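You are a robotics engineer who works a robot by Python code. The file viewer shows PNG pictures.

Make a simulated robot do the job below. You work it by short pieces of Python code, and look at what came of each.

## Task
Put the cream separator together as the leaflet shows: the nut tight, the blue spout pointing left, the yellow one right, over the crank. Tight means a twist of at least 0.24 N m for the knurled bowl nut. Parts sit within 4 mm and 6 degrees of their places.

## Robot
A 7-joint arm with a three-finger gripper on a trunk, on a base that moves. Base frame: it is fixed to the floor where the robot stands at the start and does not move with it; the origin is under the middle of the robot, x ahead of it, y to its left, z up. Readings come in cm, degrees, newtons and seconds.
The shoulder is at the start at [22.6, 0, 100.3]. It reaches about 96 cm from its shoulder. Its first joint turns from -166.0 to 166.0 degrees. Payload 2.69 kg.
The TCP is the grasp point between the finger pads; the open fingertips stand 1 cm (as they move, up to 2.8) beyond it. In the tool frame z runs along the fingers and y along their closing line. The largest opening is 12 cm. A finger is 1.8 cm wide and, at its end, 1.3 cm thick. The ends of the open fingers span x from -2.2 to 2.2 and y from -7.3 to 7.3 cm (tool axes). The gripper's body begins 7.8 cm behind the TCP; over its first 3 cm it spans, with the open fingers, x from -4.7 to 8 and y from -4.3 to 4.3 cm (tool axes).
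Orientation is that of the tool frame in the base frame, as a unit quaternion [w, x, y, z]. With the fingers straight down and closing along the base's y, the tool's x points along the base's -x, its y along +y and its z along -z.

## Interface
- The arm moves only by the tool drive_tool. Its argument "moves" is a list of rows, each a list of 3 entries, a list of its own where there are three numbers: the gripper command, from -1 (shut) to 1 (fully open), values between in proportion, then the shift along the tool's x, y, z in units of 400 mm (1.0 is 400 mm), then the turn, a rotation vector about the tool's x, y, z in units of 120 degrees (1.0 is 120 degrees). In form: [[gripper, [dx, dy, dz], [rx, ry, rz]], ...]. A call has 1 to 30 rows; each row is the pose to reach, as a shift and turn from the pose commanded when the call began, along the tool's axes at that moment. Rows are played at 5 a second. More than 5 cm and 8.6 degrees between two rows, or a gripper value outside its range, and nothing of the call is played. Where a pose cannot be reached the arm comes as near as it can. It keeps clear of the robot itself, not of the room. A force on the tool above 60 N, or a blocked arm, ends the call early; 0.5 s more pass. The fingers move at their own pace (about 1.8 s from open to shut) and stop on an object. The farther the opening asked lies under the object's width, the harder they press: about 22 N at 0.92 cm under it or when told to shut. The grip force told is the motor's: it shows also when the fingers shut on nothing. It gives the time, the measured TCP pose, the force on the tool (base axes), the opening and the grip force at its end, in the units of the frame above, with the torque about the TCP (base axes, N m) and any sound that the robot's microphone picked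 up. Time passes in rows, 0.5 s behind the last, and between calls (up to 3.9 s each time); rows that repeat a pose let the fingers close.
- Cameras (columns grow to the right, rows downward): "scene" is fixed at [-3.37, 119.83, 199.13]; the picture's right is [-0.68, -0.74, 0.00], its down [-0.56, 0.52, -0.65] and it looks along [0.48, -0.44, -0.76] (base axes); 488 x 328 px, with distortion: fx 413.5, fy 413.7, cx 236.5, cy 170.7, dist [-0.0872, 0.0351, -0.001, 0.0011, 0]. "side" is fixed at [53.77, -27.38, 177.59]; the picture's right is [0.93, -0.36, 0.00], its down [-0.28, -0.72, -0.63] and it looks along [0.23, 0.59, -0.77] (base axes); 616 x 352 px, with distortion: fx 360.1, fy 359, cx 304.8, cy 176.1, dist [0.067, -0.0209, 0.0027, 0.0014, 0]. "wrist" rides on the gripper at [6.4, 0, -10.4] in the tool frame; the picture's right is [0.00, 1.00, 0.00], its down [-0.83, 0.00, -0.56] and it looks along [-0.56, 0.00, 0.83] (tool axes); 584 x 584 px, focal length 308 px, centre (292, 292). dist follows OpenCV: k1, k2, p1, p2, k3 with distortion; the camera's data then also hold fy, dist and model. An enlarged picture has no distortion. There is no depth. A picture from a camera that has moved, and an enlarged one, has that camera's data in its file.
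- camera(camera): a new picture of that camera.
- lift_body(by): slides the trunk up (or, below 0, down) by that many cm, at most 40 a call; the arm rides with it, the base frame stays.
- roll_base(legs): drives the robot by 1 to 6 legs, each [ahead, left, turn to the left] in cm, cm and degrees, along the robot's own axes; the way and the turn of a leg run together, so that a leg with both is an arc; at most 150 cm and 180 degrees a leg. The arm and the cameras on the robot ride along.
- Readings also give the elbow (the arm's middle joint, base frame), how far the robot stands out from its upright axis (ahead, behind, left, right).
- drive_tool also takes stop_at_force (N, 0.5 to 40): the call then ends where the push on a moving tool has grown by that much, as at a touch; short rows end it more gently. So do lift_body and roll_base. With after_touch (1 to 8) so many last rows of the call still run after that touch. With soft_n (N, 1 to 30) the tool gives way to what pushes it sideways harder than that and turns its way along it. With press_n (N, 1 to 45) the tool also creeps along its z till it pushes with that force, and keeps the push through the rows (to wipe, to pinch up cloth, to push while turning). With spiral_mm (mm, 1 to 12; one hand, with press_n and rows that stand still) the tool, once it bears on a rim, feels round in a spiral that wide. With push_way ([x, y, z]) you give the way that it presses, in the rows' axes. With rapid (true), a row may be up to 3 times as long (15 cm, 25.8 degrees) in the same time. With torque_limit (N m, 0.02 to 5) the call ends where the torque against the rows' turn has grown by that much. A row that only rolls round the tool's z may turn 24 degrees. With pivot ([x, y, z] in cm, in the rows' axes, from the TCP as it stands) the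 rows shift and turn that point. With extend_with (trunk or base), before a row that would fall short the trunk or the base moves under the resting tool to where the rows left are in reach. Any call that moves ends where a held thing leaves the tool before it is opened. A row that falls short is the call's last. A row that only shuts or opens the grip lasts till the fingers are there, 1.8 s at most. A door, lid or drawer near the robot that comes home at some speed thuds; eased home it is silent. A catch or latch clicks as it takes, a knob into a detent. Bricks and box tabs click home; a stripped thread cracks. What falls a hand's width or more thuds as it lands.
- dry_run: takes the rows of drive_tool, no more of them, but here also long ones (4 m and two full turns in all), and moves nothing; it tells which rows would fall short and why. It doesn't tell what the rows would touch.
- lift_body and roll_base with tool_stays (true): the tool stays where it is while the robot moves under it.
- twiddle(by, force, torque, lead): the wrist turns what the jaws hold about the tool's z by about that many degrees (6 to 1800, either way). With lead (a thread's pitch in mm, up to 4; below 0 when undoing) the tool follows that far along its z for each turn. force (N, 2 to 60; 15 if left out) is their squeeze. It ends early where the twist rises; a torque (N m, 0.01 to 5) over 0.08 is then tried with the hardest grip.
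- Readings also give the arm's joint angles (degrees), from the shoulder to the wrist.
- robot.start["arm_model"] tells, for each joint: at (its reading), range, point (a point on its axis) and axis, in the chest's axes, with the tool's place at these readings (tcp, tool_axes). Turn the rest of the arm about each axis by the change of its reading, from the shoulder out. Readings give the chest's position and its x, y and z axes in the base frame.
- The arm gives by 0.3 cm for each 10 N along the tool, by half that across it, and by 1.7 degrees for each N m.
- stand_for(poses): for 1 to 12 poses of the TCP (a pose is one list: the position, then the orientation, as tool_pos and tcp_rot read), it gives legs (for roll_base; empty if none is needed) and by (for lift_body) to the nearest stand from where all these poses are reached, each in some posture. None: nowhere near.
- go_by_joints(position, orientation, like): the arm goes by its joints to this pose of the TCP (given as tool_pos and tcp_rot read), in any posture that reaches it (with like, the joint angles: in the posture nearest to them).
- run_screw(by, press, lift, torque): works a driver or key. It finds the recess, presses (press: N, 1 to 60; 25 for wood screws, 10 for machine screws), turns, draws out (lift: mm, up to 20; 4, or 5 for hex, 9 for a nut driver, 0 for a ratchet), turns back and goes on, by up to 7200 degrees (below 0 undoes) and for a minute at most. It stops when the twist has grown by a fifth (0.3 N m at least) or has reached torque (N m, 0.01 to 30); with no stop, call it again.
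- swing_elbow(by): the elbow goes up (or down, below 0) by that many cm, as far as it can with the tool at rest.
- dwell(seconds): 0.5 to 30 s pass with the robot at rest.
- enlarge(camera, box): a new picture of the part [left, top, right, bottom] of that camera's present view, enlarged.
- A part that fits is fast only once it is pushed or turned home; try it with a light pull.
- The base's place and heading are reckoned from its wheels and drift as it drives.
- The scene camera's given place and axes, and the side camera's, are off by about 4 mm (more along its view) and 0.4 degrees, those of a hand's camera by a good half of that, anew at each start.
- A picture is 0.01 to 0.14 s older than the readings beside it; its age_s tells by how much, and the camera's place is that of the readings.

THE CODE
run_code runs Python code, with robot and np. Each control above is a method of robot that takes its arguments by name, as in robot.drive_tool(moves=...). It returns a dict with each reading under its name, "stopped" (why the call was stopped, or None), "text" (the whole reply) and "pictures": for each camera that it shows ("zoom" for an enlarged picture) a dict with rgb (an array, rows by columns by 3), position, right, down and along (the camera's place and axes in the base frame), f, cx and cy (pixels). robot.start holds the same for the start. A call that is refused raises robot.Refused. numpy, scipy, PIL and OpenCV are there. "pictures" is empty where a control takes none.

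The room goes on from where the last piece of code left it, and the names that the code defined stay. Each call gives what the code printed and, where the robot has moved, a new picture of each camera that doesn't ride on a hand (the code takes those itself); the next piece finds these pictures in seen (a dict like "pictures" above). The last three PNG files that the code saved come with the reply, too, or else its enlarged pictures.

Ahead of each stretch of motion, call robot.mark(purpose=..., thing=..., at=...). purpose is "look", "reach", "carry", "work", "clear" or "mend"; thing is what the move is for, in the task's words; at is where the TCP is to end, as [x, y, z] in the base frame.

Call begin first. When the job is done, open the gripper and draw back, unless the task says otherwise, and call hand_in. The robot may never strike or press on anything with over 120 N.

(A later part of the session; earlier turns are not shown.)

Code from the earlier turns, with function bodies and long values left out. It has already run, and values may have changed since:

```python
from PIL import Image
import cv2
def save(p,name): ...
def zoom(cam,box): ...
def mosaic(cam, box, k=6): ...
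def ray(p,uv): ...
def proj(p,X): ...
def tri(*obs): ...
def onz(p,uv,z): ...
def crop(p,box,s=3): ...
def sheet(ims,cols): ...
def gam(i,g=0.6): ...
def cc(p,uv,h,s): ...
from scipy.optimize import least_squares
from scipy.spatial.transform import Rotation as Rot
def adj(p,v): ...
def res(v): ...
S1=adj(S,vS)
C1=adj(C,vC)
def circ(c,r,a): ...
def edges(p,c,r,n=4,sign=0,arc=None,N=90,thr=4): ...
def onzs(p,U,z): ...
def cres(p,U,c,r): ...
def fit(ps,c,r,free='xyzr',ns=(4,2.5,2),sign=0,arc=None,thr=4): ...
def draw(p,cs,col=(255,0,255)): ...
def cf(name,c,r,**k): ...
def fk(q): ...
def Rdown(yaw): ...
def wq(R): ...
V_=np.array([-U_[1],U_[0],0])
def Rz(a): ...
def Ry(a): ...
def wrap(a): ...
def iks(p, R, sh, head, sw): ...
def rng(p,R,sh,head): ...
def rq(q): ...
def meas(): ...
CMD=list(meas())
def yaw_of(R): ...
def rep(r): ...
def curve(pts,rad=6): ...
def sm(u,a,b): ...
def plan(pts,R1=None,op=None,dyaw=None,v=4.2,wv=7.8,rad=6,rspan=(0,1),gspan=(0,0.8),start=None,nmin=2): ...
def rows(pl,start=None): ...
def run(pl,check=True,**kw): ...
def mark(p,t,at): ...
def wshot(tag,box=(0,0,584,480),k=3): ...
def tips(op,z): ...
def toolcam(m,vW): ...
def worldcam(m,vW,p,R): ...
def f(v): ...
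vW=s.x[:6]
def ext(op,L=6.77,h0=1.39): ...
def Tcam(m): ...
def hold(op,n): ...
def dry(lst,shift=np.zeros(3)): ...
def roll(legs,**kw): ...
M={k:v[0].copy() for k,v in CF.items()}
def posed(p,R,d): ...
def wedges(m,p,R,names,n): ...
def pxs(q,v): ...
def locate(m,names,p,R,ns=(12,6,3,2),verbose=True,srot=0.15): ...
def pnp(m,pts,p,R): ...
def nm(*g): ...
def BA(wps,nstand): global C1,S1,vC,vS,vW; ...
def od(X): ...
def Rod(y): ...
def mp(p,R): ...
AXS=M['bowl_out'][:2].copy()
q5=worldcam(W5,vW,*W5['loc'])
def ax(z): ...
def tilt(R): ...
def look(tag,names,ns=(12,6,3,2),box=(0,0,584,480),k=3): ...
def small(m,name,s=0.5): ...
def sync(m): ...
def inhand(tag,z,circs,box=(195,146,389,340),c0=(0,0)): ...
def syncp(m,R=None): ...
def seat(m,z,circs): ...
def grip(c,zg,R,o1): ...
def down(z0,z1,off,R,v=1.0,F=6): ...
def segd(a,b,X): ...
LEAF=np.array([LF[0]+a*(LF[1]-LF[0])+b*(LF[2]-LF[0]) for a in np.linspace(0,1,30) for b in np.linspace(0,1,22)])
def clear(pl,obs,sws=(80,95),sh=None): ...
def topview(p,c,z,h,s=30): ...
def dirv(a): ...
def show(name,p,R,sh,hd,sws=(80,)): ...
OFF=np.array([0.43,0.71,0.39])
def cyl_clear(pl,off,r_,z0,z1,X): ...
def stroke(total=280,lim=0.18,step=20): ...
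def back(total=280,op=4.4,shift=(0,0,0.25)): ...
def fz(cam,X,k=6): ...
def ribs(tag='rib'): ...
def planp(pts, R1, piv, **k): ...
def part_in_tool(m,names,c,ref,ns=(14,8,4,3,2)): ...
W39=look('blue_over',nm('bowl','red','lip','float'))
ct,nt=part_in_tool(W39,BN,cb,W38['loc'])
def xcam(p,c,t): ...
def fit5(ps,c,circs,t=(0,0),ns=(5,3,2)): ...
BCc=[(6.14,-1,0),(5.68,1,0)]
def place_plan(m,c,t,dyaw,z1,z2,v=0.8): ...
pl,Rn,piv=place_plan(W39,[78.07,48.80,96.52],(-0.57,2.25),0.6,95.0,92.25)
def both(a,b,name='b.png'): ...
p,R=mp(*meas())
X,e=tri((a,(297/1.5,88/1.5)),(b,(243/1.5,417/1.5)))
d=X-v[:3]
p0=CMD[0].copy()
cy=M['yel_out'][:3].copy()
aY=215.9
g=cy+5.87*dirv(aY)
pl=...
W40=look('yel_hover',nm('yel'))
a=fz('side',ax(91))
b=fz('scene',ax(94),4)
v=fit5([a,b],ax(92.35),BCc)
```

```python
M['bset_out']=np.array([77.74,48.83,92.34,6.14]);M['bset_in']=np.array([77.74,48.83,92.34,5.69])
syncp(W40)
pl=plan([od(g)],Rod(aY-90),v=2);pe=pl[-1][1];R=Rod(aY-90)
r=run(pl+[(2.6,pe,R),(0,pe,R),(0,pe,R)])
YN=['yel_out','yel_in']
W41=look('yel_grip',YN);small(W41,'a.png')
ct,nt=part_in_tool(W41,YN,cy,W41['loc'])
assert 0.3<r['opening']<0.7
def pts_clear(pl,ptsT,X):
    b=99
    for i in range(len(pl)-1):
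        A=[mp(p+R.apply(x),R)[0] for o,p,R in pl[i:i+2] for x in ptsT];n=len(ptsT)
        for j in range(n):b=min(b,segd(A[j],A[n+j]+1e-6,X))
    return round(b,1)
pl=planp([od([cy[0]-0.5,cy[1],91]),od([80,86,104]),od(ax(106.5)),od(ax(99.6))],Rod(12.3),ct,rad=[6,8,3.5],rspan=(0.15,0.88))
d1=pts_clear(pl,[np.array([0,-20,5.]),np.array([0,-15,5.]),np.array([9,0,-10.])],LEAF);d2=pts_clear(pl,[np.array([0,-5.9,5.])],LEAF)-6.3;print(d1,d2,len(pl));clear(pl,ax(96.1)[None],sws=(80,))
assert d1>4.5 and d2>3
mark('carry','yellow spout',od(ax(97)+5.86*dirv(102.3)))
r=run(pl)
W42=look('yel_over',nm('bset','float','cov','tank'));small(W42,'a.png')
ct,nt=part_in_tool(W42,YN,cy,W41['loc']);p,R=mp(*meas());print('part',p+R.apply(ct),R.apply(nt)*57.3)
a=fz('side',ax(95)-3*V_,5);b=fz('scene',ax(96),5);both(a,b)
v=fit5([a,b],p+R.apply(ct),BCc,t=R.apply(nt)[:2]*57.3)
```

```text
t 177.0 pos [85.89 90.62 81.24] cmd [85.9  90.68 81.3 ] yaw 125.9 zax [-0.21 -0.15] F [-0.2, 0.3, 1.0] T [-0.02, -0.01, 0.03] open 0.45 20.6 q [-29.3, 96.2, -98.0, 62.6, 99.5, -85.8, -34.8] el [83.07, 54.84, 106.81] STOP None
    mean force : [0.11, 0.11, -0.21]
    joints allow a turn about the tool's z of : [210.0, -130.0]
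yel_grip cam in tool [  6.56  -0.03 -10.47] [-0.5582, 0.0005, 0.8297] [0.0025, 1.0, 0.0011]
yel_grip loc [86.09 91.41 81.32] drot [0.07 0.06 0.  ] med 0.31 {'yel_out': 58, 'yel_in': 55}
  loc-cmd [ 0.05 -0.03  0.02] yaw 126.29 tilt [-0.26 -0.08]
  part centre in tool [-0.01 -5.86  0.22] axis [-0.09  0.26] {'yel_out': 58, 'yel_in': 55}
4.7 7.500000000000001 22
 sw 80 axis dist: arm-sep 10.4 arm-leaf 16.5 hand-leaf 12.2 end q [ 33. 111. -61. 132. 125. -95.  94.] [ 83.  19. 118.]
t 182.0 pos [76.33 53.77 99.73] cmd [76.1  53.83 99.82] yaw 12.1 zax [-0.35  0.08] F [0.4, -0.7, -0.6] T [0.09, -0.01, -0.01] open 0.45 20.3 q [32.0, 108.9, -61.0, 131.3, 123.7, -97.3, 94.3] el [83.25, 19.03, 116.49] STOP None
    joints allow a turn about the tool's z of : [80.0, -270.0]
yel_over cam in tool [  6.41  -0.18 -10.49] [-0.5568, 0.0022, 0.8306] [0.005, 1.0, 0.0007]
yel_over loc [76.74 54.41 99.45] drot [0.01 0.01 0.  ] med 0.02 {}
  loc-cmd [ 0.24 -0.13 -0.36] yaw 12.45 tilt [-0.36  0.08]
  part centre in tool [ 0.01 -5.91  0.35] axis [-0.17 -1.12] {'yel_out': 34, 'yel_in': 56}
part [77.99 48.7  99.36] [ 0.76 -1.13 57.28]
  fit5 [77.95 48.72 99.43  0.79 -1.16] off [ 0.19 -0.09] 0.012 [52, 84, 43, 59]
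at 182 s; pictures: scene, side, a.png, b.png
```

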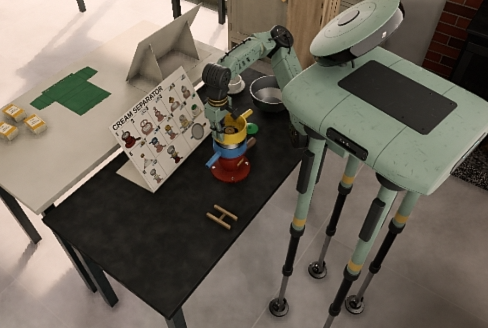

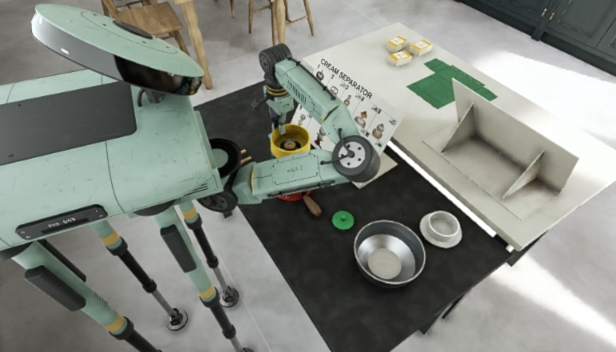

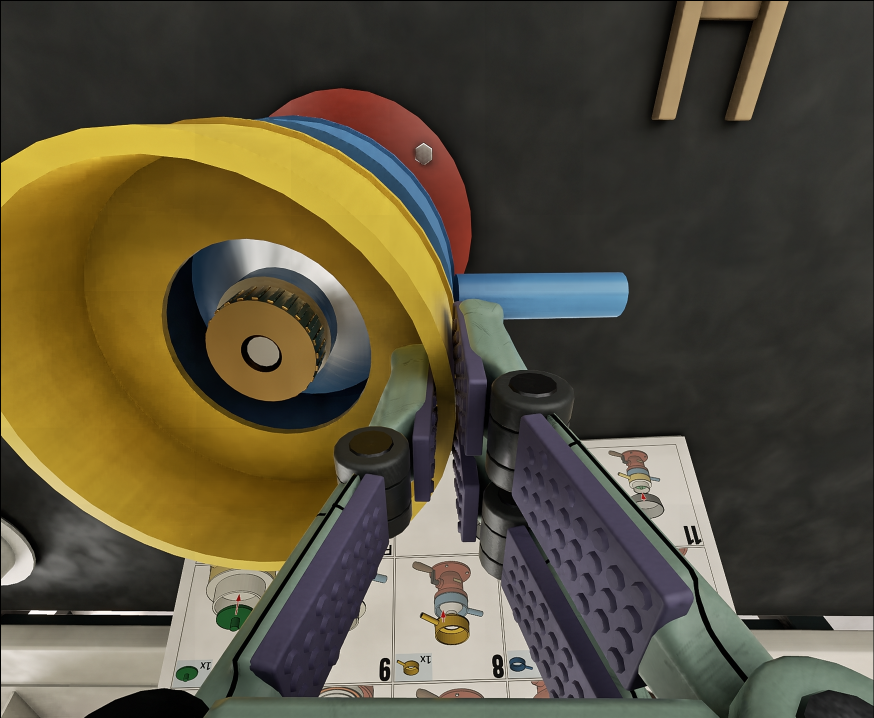

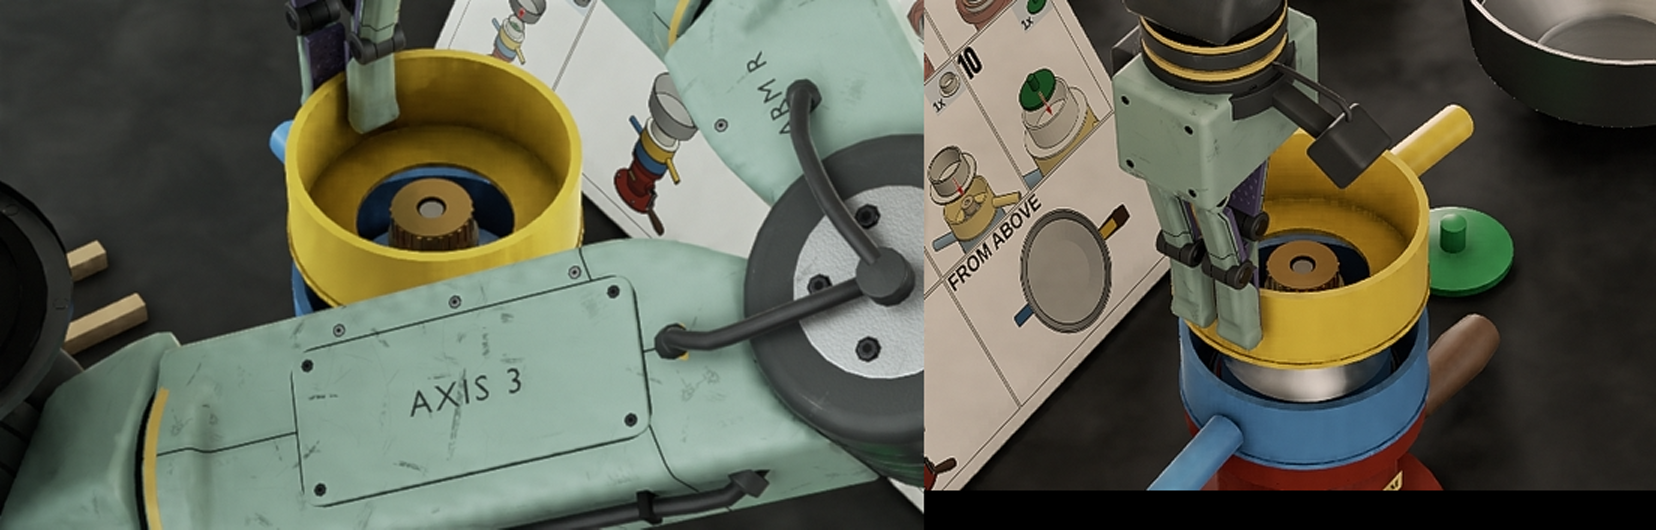

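```python
X=onz(b,(538.5/1.5,119/1.5),95.38);d=X-v[:3];ya=np.degrees(np.arctan2(d[1],d[0]));print(X,np.hypot(*d[:2]),ya)
assert abs(ya+77.7)<3
W42['loc']=mp(*meas())
pl,Rn,piv=place_plan(W42,[77.96,48.71,99.42],(0.78,-1.15),0.5*(-77.7-ya),98.4,96.68,v=0.7)
r=run(pl,stop_at_force=5);CMD[1]=Rn
a=fz('side',ax(95)-3*V_,5);b=fz('scene',ax(96),5);both(a,b)
p,R=mp(*meas());v=fit5([a,b],p+R.apply(piv),BCc)
```

```text
[80.71 35.13 95.38] 13.86352246246892 -78.50031181259321
t 183.8 pos [76.13 53.93 96.84] cmd [76.09 53.87 96.86] yaw 12.5 zax [ 0.69 -1.08] F [0.7, 0.4, 0.0] T [0.07, 0.09, 0.02] open 0.45 20.1 q [31.0, 108.2, -64.9, 134.2, 120.2, -95.4, 95.6] el [83.98, 19.45, 115.98] STOP None
    joints allow a turn about the tool's z of : [80.0, -270.0]
  fit5 [77.75 48.8  96.79 -0.26  0.1 ] off [-0.02 -0.01] 0.016 [43, 67, 43, 48]
at 184 s; pictures: scene, side, b.png
```

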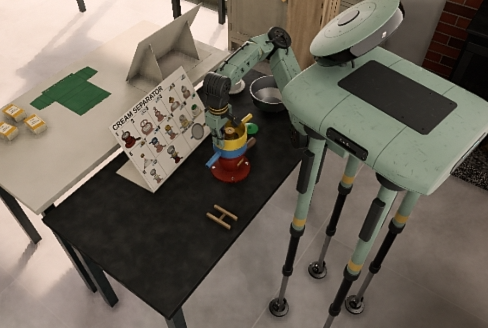

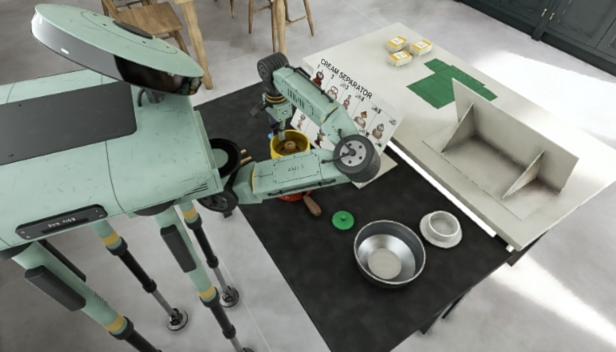

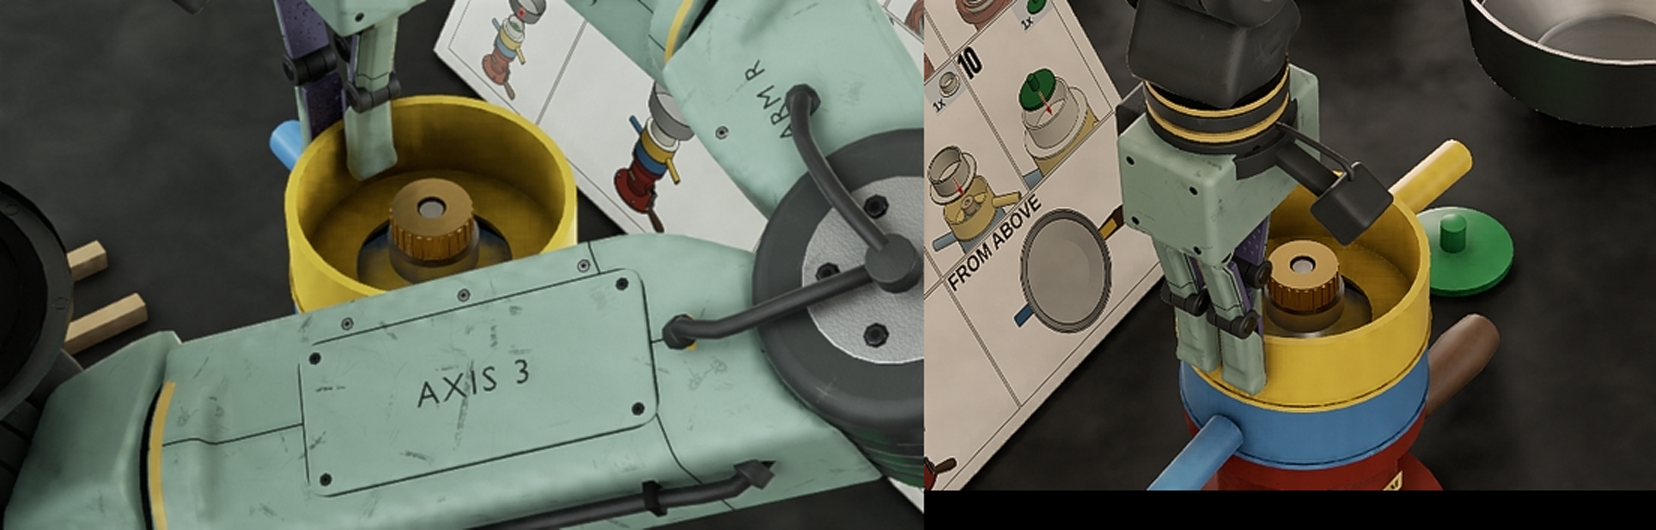

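```python
p0=CMD[0].copy()
mark('clear','yellow spout',p0+[0,0,8])
r=run(hold(1.8,2))
cv_=M['cov_out'][:3].copy();g=np.r_[cv_[:2],80.4]
mark('reach','white float chamber',od(g))
pl=plan([p0+[0,0,10],od([g[0],g[1],99]),od([g[0],g[1],84.3])],Rod(12),op=11,rad=[5,10],gspan=(0.12,0.75));clear(pl,ax(96.1)[None],sws=(85,));r=run(pl)
CN=['cov_out','cov_in']
W43=look('cov_hover',CN+['cov_fl']);small(W43,'a.png')
a=fz('side',ax(95)-3*V_,5);b=fz('scene',ax(94),4.5);both(a,b);v=fit5([a,b],ax(96.8),BCc)
```

```text
t 184.8 pos [76.05 53.88 96.78] cmd [76.09 53.87 96.86] yaw 12.6 zax [ 0.59 -1.2 ] F [-0.7, 1.2, -0.5] T [-0.01, -0.03, 0.0] open 1.81 0.0 q [31.0, 108.2, -65.0, 134.2, 120.1, -95.4, 95.6] el [84.08, 19.44, 116.03] STOP None
    mean force : [0.1, -0.15, 0.09]
    joints allow a turn about the tool's z of : [80.0, -270.0]
 sw 85 axis dist: arm-sep 23.7 arm-leaf 29.8 hand-leaf 17.1 end q [ 51.  96. -92.  63.  96. -91.   1.] [ 79.   9. 107.]
t 189.4 pos [114.73  12.6   84.39] cmd [114.87  12.86  84.3 ] yaw 11.4 zax [ 0.01 -0.11] F [0.1, 0.1, -0.1] T [0.04, 0.03, -0.02] open 11.01 0.0 q [50.6, 92.7, -86.7, 62.9, 90.8, -94.2, 0.8] el [78.77, 8.59, 105.54] STOP None
    joints allow a turn about the tool's z of : [170.0, -170.0]
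cov_hover cam in tool [  6.2   -0.26 -10.57] [-0.5566, 0.0037, 0.8308] [0.0041, 1.0, -0.0015]
cov_hover loc [115.53  13.6   84.52] drot [0.03 0.1  0.  ] med 0.23 {'cov_out': 79, 'cov_in': 85, 'cov_fl': 59}
  loc-cmd [-0.01 -0.22  0.22] yaw 11.75 tilt [-0.09 -0.08]
  fit5 [77.76 48.8  96.75 -0.   -0.07] off [-0.   -0.01] 0.01 [76, 90, 85, 90]
at 189 s; pictures: scene, side, a.png, b.png
```

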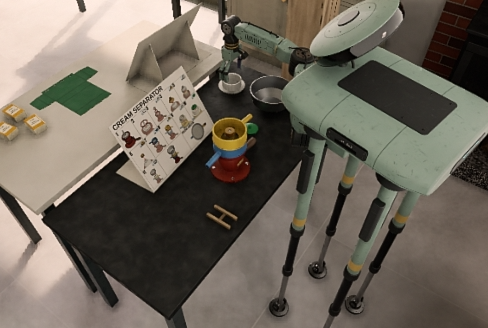

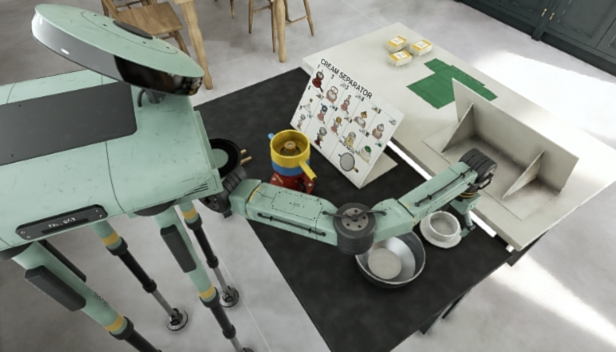

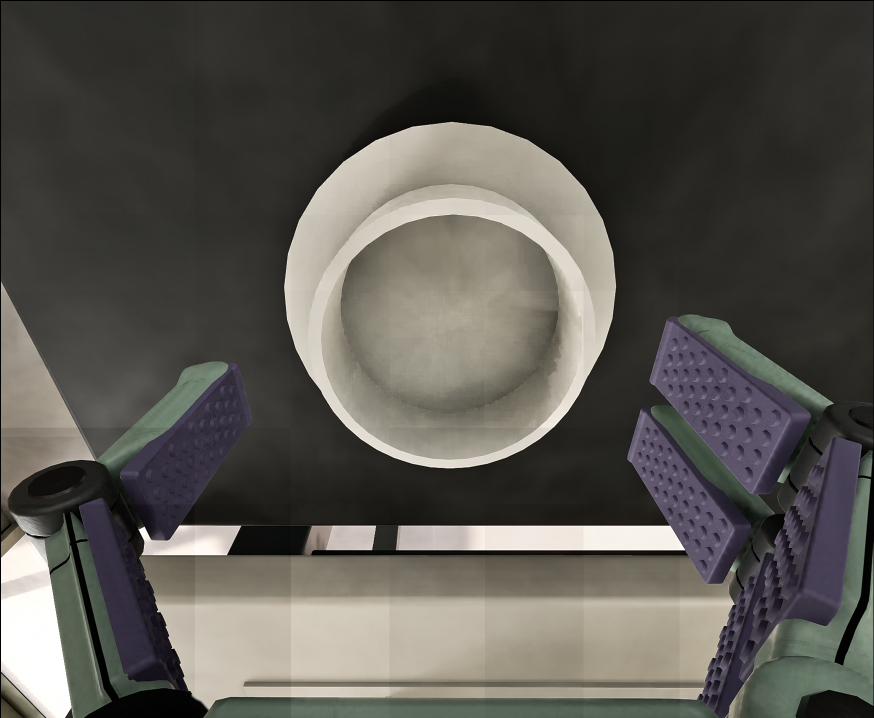

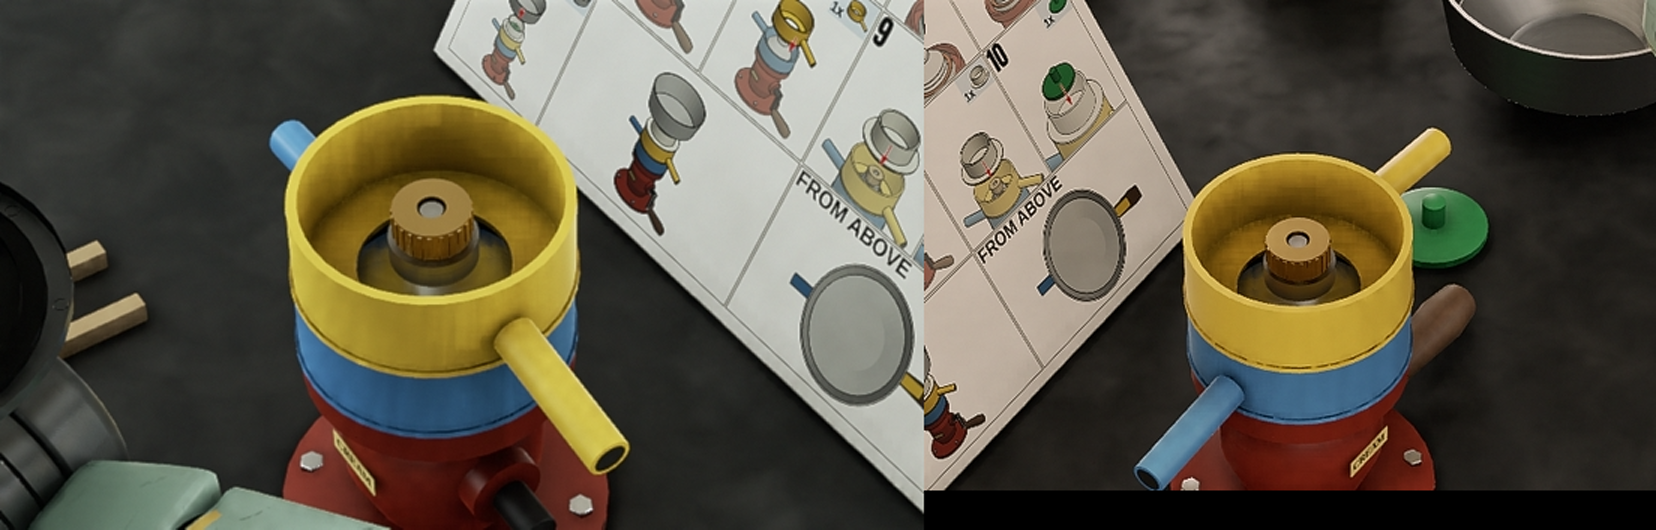

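```python
X,e=tri((a,(610/1.5,458/1.5)),(b,(516/1.5,140/1.5)));d=X-v[:3];print('yellow tube',X,e,np.degrees(np.arctan2(d[1],d[0])))
M['yset_out']=np.array([77.76,48.80,96.75,6.14]);M['yset_in']=np.array([77.76,48.80,96.75,5.69])
syncp(W43)
R=Rod(12);pl=plan([od(g)],R,v=2);pe=pl[-1][1]
r=run(pl+[(11,pe,R),(8.3,pe,R),(8.3,pe,R)])
W44=look('cov_grip',CN);ct,nt=part_in_tool(W44,CN,cv_,W44['loc'])
assert 8.8<r['opening']<9.4 and r['finger_force']>6
mark('carry','white float chamber',od(ax(100.5)))
pl=planp([od([g[0]-0.5,g[1],103]),od(ax(107.5)),od(ax(102.4))],Rod(12),ct,rad=[13,3.2],v=4.2)
print([np.round(mp(p,R)[0]-ax(0),1).tolist() for o,p,R in pl[-9:]],cyl_clear(pl,np.zeros(3),6.3,-4.6,0,LEAF))
r=run(pl)
W45=look('cov_over',nm('float','tank'));small(W45,'a.png')
ct,nt=part_in_tool(W45,CN,cv_,W44['loc']);p,R=mp(*meas());print('part',p+R.apply(ct),R.apply(nt)*57.3)
a=fz('side',ax(99),5);b=fz('scene',ax(99),5);both(a,b)
CCc=[(4.6,-1,0),(4.18,1,0),(6.3,-1,-3.51)]
v=fit5([a,b],p+R.apply(ct),CCc,t=R.apply(nt)[:2]*57.3)
```

```text
yellow tube [80.56 35.42 93.3 ] [0.04257184835788242, 0.04257184835785282] -78.17226802816661
t 192.3 pos [114.97  12.99  80.31] cmd [114.87  12.86  80.4 ] yaw 11.4 zax [ 0.01 -0.11] F [1.4, -0.6, 0.4] T [0.07, -0.02, -0.03] open 9.12 17.3 q [50.5, 89.7, -88.9, 63.4, 89.2, -90.8, 1.3] el [78.9, 8.46, 103.25] STOP None
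    mean force : [0.22, -0.01, 0.19]
    joints allow a turn about the tool's z of : [170.0, -170.0]
cov_grip cam in tool [  6.41  -0.31 -10.42] [-0.5561, 0.0038, 0.8312] [0.0059, 1.0, -0.0005]
cov_grip loc [115.69  13.83  80.36] drot [ 0.04 -0.   -0.  ] med 0.27 {'cov_out': 85, 'cov_in': 65}
  loc-cmd [ 0.15  0.   -0.04] yaw 11.75 tilt [ 0.01 -0.08]
  part centre in tool [ 0.14  0.03 -0.11] axis [ 0.01 -0.07] {'cov_out': 85, 'cov_in': 65}
[[17.9, -16.7, 105.2], [14.9, -13.8, 105.6], [11.8, -11.0, 106.0], [8.8, -8.1, 106.3], [5.8, -5.3, 106.7], [2.7, -2.4, 107.1], [0.3, -0.1, 105.6], [0.1, 0.0, 103.1], [0.1, 0.0, 102.3]] 11.0
t 196.7 pos [ 77.55  48.41 102.07] cmd [ 77.47  48.11 102.29] yaw 11.4 zax [ 0.01 -0.11] F [0.5, 0.1, -0.5] T [-0.01, 0.05, 0.0] open 9.12 16.9 q [45.5, 112.1, -56.2, 132.1, 129.0, -97.6, 84.4] el [78.55, 12.9, 118.73] STOP None
    joints allow a turn about the tool's z of : [90.0, -270.0]
cov_over cam in tool [  6.26  -0.19 -10.44] [-0.556, 0.0021, 0.8313] [0.0038, 1.0, 0.0]
cov_over loc [ 78.08  49.   102.01] drot [0.01 0.02 0.  ] med 0.02 {'float_top': 58}
  loc-cmd [ 0.17  0.18 -0.28] yaw 11.75 tilt [-0.01 -0.1 ]
  part centre in tool [ 0.13  0.03 -0.11] axis [-0.   -0.07] {'cov_out': 58, 'cov_in': 64}
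part [ 77.85  49.12 102.18] [ 0.01  0.04 57.3 ]
  fit5 [ 77.88  49.02 102.2    0.03  -0.02] off [0.12 0.2 ] 0.015 [59, 57, 34, 52, 63, 36]
at 197 s; pictures: scene, side, a.png, b.png
```

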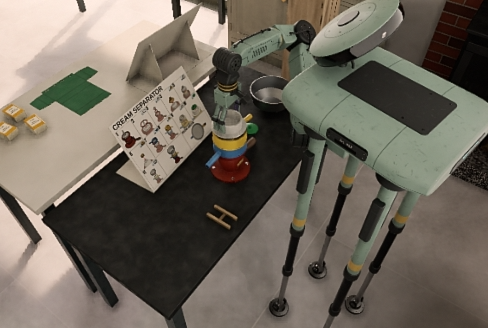

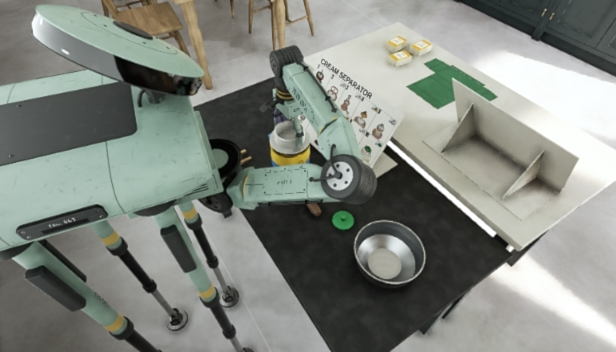

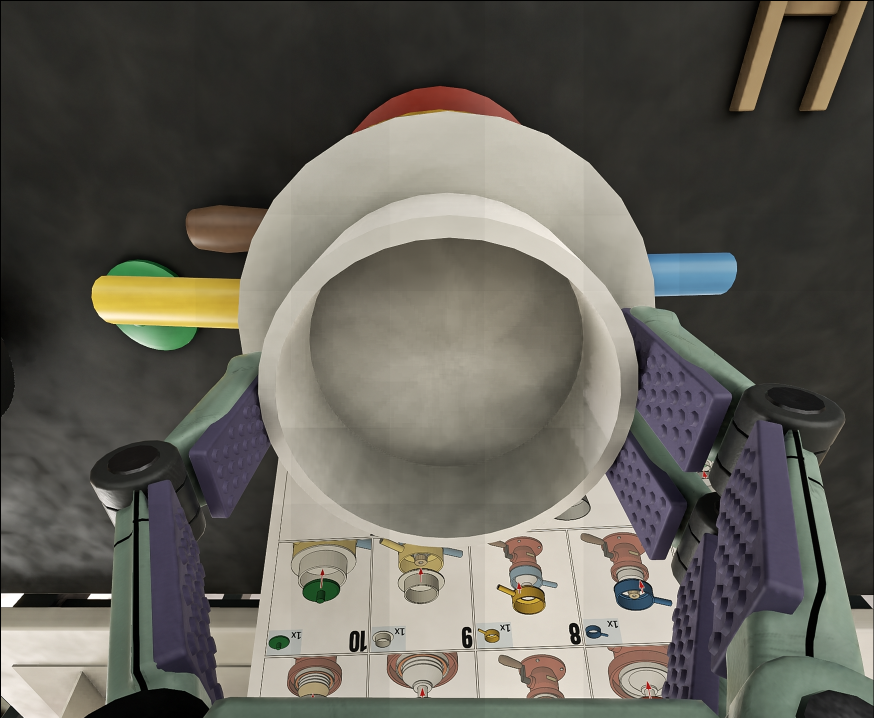

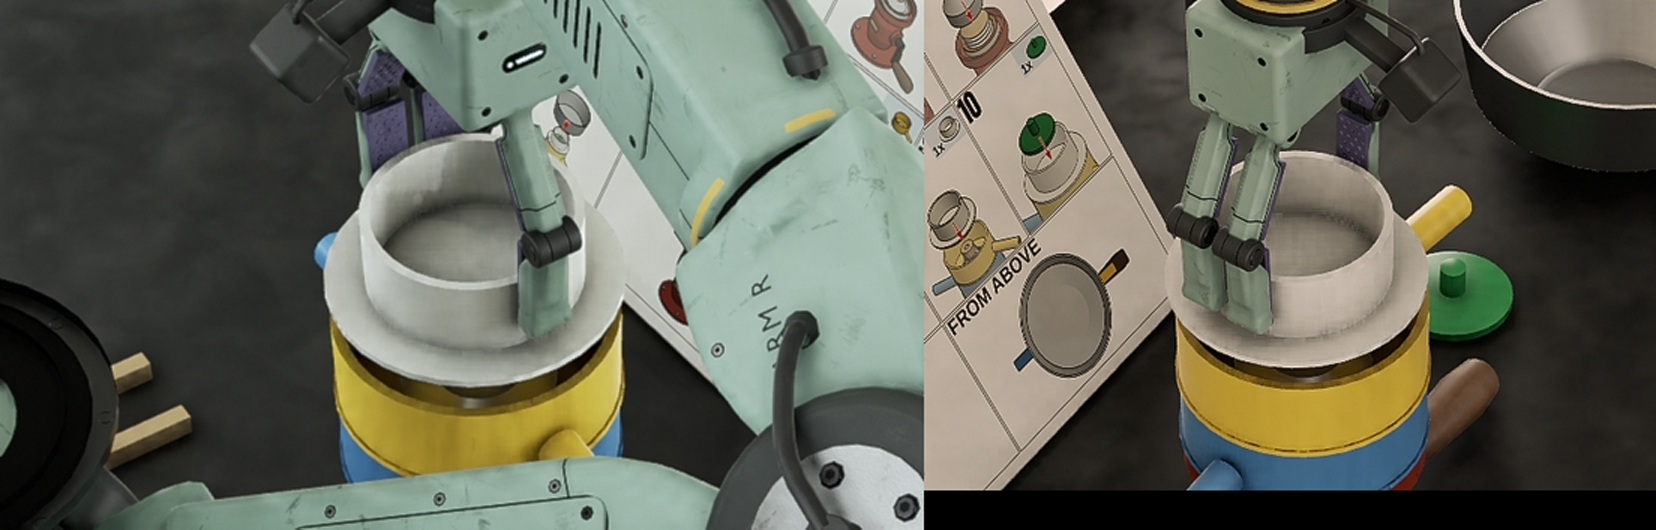

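```python
W45['loc']=(mp(*meas())[0],Rdown(12))
pl,Rn,piv=place_plan(W45,[77.88,49.02,102.2],(0,0),0,101.7,100.47,v=0.5)
r=run(pl,stop_at_force=5);CMD[1]=Rn
a=fz('side',ax(99),5);b=fz('scene',ax(99),5);both(a,b)
p,R=mp(*meas());v=fit5([a,b],p+R.apply(piv),CCc)
cf_=M['float_top'][:3].copy();q39=worldcam(W39,vW,*W39['loc']);print(fit([q5,S1,C1],np.r_[cf_[:2],78.65],0.75,free='zr',ns=(4,3,2),thr=1.5)[:2])
```

```text
t 198.5 pos [ 77.45  48.19 100.39] cmd [ 77.43  48.21 100.34] yaw 11.4 zax [ 0.01 -0.11] F [0.7, -0.5, -0.5] T [0.05, -0.04, -0.09] open 9.12 17.2 q [45.9, 111.0, -57.8, 134.3, 127.4, -96.2, 85.0] el [78.68, 12.68, 118.25] STOP None
    joints allow a turn about the tool's z of : [90.0, -270.0]
  fit5 [ 77.7   48.81 100.56   0.07  -0.05] off [-0.06 -0.  ] 0.015 [60, 57, 40, 51, 62, 38]
(array([88.19, 28.11, 78.73,  0.76]), 0.009636854567982689)
at 198 s; pictures: scene, side, b.png
```

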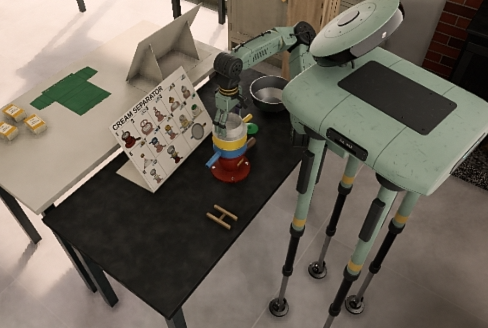

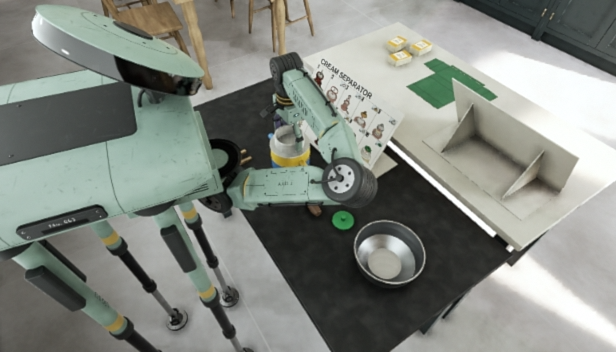

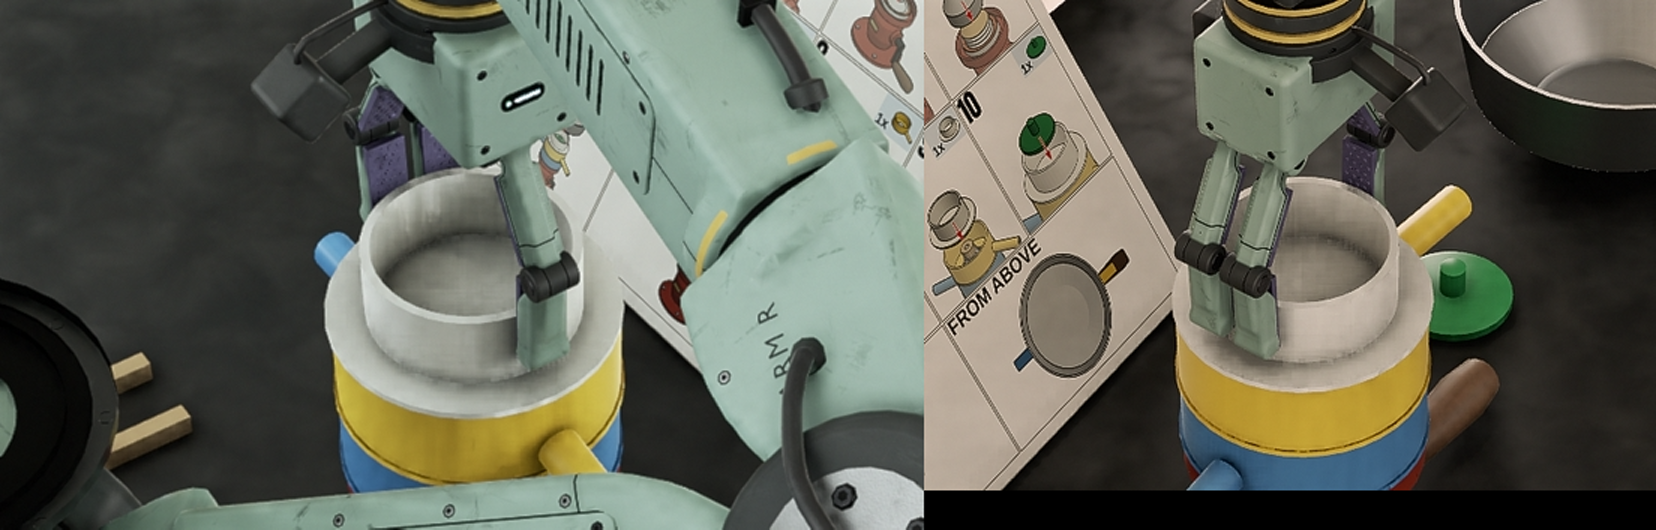

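```python
p0=CMD[0].copy()
mark('clear','white float chamber',p0+[0,0,6])
r=run(hold(10.7,2))
g=np.r_[cf_[:2],80.1]
mark('reach','green float',od(g))
pl=plan([p0+[0,0,9],od([g[0]+1,g[1]-1,106]),od([g[0],g[1],83])],Rod(12),op=3.2,rad=[5,10],gspan=(0.17,0.8));r=run(pl)
M['knob_top']=np.r_[cf_[:2],78.73,0.75]
W46=look('float_hover',['float_top']+nm('tank'));small(W46,'a.png')
a=fz('side',ax(95)-5*V_,4);b=fz('scene',ax(95)-5*V_,4);both(a,b);v=fit5([a,b],ax(100.56),CCc)
```

```text
t 199.4 pos [ 77.45  48.19 100.39] cmd [ 77.43  48.21 100.34] yaw 11.4 zax [ 0.01 -0.11] F [0.1, -0.6, 1.4] T [0.0, -0.01, 0.01] open 10.7 0.1 q [45.9, 111.0, -57.8, 134.3, 127.4, -96.2, 85.0] el [78.68, 12.68, 118.25] STOP None
    mean force : [-0.16, 0.04, 0.04]
    joints allow a turn about the tool's z of : [90.0, -270.0]
t 202.9 pos [87.67 27.18 83.07] cmd [87.61 27.33 83.  ] yaw 11.5 zax [0.34 0.03] F [0.7, -0.1, 1.0] T [-0.03, 0.0, 0.01] open 3.2 0.0 q [78.5, 94.6, -86.5, 133.6, 95.5, -89.1, 43.6] el [64.15, -0.25, 106.51] STOP None
    joints allow a turn about the tool's z of : [130.0, -210.0]
float_hover cam in tool [  6.33  -0.08 -10.42] [-0.5562, 0.0028, 0.831] [0.0052, 1.0, -0.0]
float_hover loc [88.28 27.98 83.01] drot [ 0.02 -0.01 -0.  ] med 0.19 {'float_top': 62}
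  loc-cmd [ 0.09 -0.13  0.01] yaw 11.87 tilt [0.36 0.05]
  fit5 [ 77.69  48.81 100.56  -0.01  -0.07] off [-0.07 -0.  ] 0.02 [82, 90, 36, 87, 90, 48]
at 203 s; pictures: scene, side, a.png, b.png
```

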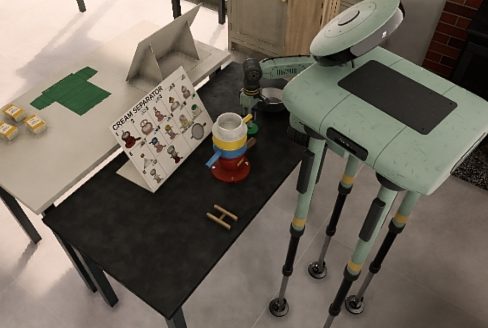

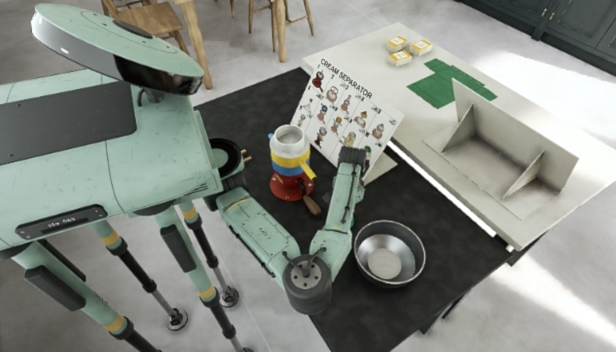

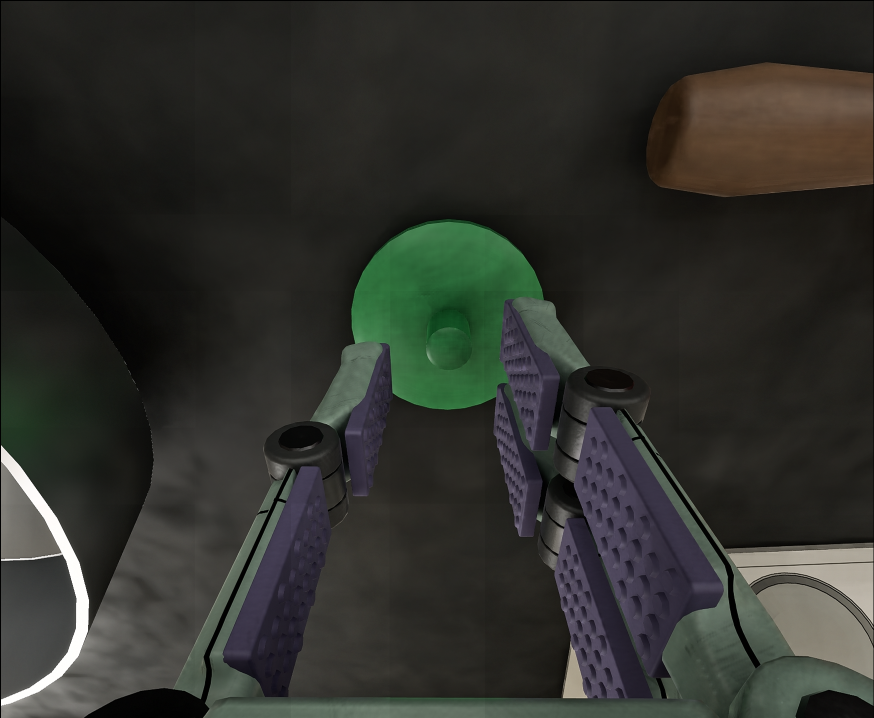

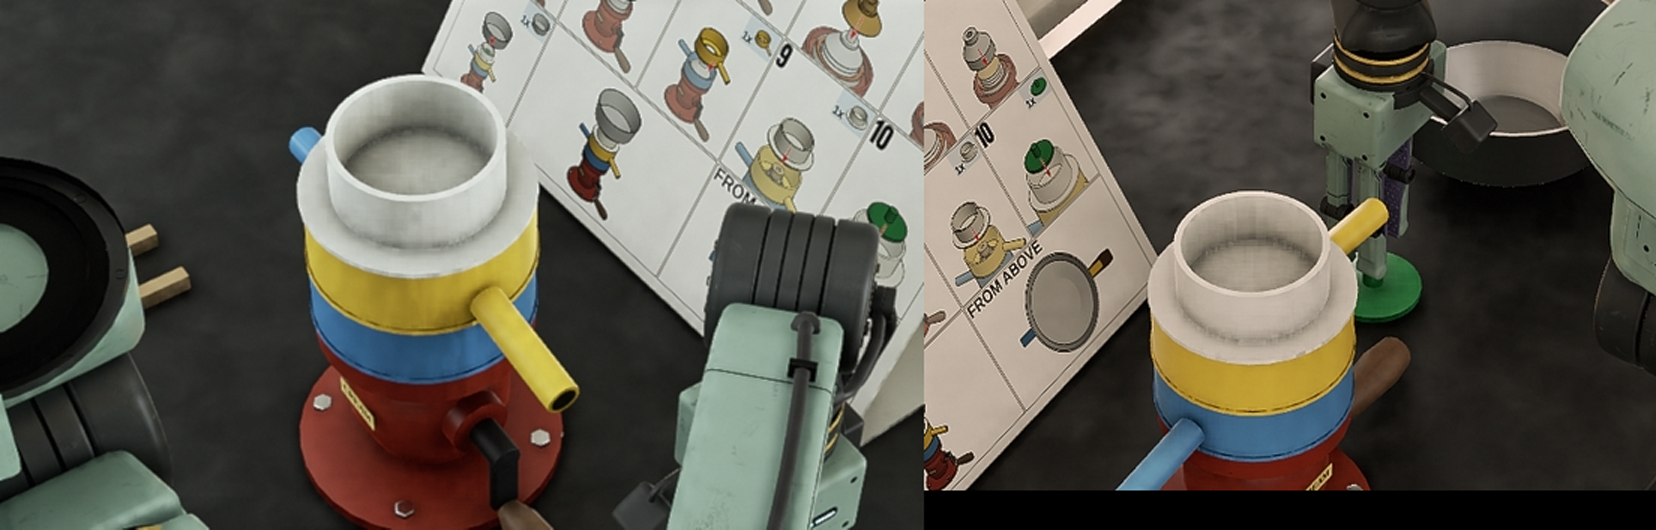

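```python
M['cset_out']=np.array([77.69,48.81,100.56,4.59]);M['cset_in']=np.array([77.69,48.81,100.56,4.19])
q43=worldcam(W43,vW,*W43['loc']);print('floor',fit([q43],np.r_[cv_[:2],76.95],4.19,free='z',ns=(8,4),arc=(110,250),thr=0.5)[:2])
syncp(W46)
r=grip(g,80.1,Rod(12),0.6)
FC=[(3.49,-1,0)]
ih=inhand('float_grip',-3.35,FC,box=(170,110,420,360))
assert 1.1<r['opening']<1.6 and r['finger_force']>6
mark('carry','green float',od(ax(101.2)))
pl=plan([od([g[0]+0.7,g[1]-0.7,108]),od(ax(109)),od(ax(105.4)+[-0.1,-0.15,0])],Rod(12),rad=[10,3]);r=run(pl)
W47=look('float_over',nm('cset'));small(W47,'b.png')
ih=inhand('float_ih',-3.35,[(3.49,0,0)],box=(170,110,420,360))
a=fz('side',ax(100),5);b=fz('scene',ax(100),5);p,R=W47['loc'];pc=p+Rz(12)@ih[0][:3];print(pc)
v=fit5([a,b],pc,[(3.49,0,0)])
```

```text
floor (array([115.54,  13.83,  76.96,   4.19]), 0.011870597101372837)
t 205.4 pos [87.61 27.26 80.14] cmd [87.61 27.33 80.1 ] yaw 11.5 zax [0.34 0.03] F [-0.5, 0.5, -0.1] T [0.01, -0.02, -0.03] open 1.36 14.6 q [78.3, 92.5, -90.8, 134.0, 91.1, -87.5, 44.0] el [64.28, -0.38, 105.13] STOP None
    mean force : [0.12, -0.09, -0.1]
    joints allow a turn about the tool's z of : [130.0, -210.0]
float_grip cam in tool [  6.32  -0.06 -10.41] [-0.5556, 0.0033, 0.8314] [0.0043, 1.0, -0.0012]
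  inhand [-0.    0.05 -3.4   3.49] 0.0053 66
t 208.9 pos [ 77.    48.1  105.43] cmd [ 77.23  47.96 105.4 ] yaw 11.5 zax [0.33 0.15] F [0.4, 0.0, -0.2] T [-0.01, 0.01, 0.02] open 1.36 14.9 q [45.7, 113.8, -51.7, 129.2, 132.8, -100.5, 84.3] el [77.82, 13.16, 119.86] STOP None
    joints allow a turn about the tool's z of : [90.0, -270.0]
float_over cam in tool [  6.39  -0.1  -10.43] [-0.5545, 0.0032, 0.8322] [0.0046, 1.0, -0.0007]
float_over loc [ 77.39  48.8  105.46] drot [ 0.02  0.06 -0.  ] med 0.2 {'cset_in': 56}
  loc-cmd [-0.27  0.13  0.06] yaw 11.87 tilt [0.27 0.17]
float_ih cam in tool [  6.39  -0.1  -10.43] [-0.5545, 0.0032, 0.8322] [0.0046, 1.0, -0.0007]
  inhand [-0.07  0.04 -3.34  3.49] 0.0205 66
[ 77.31  48.82 102.11]
  fit5 [ 77.38  48.83 102.01  -0.06  -0.  ] off [-0.38  0.01] 0.014 [67, 62]
at 209 s; pictures: scene, side, b.png, a.png
```

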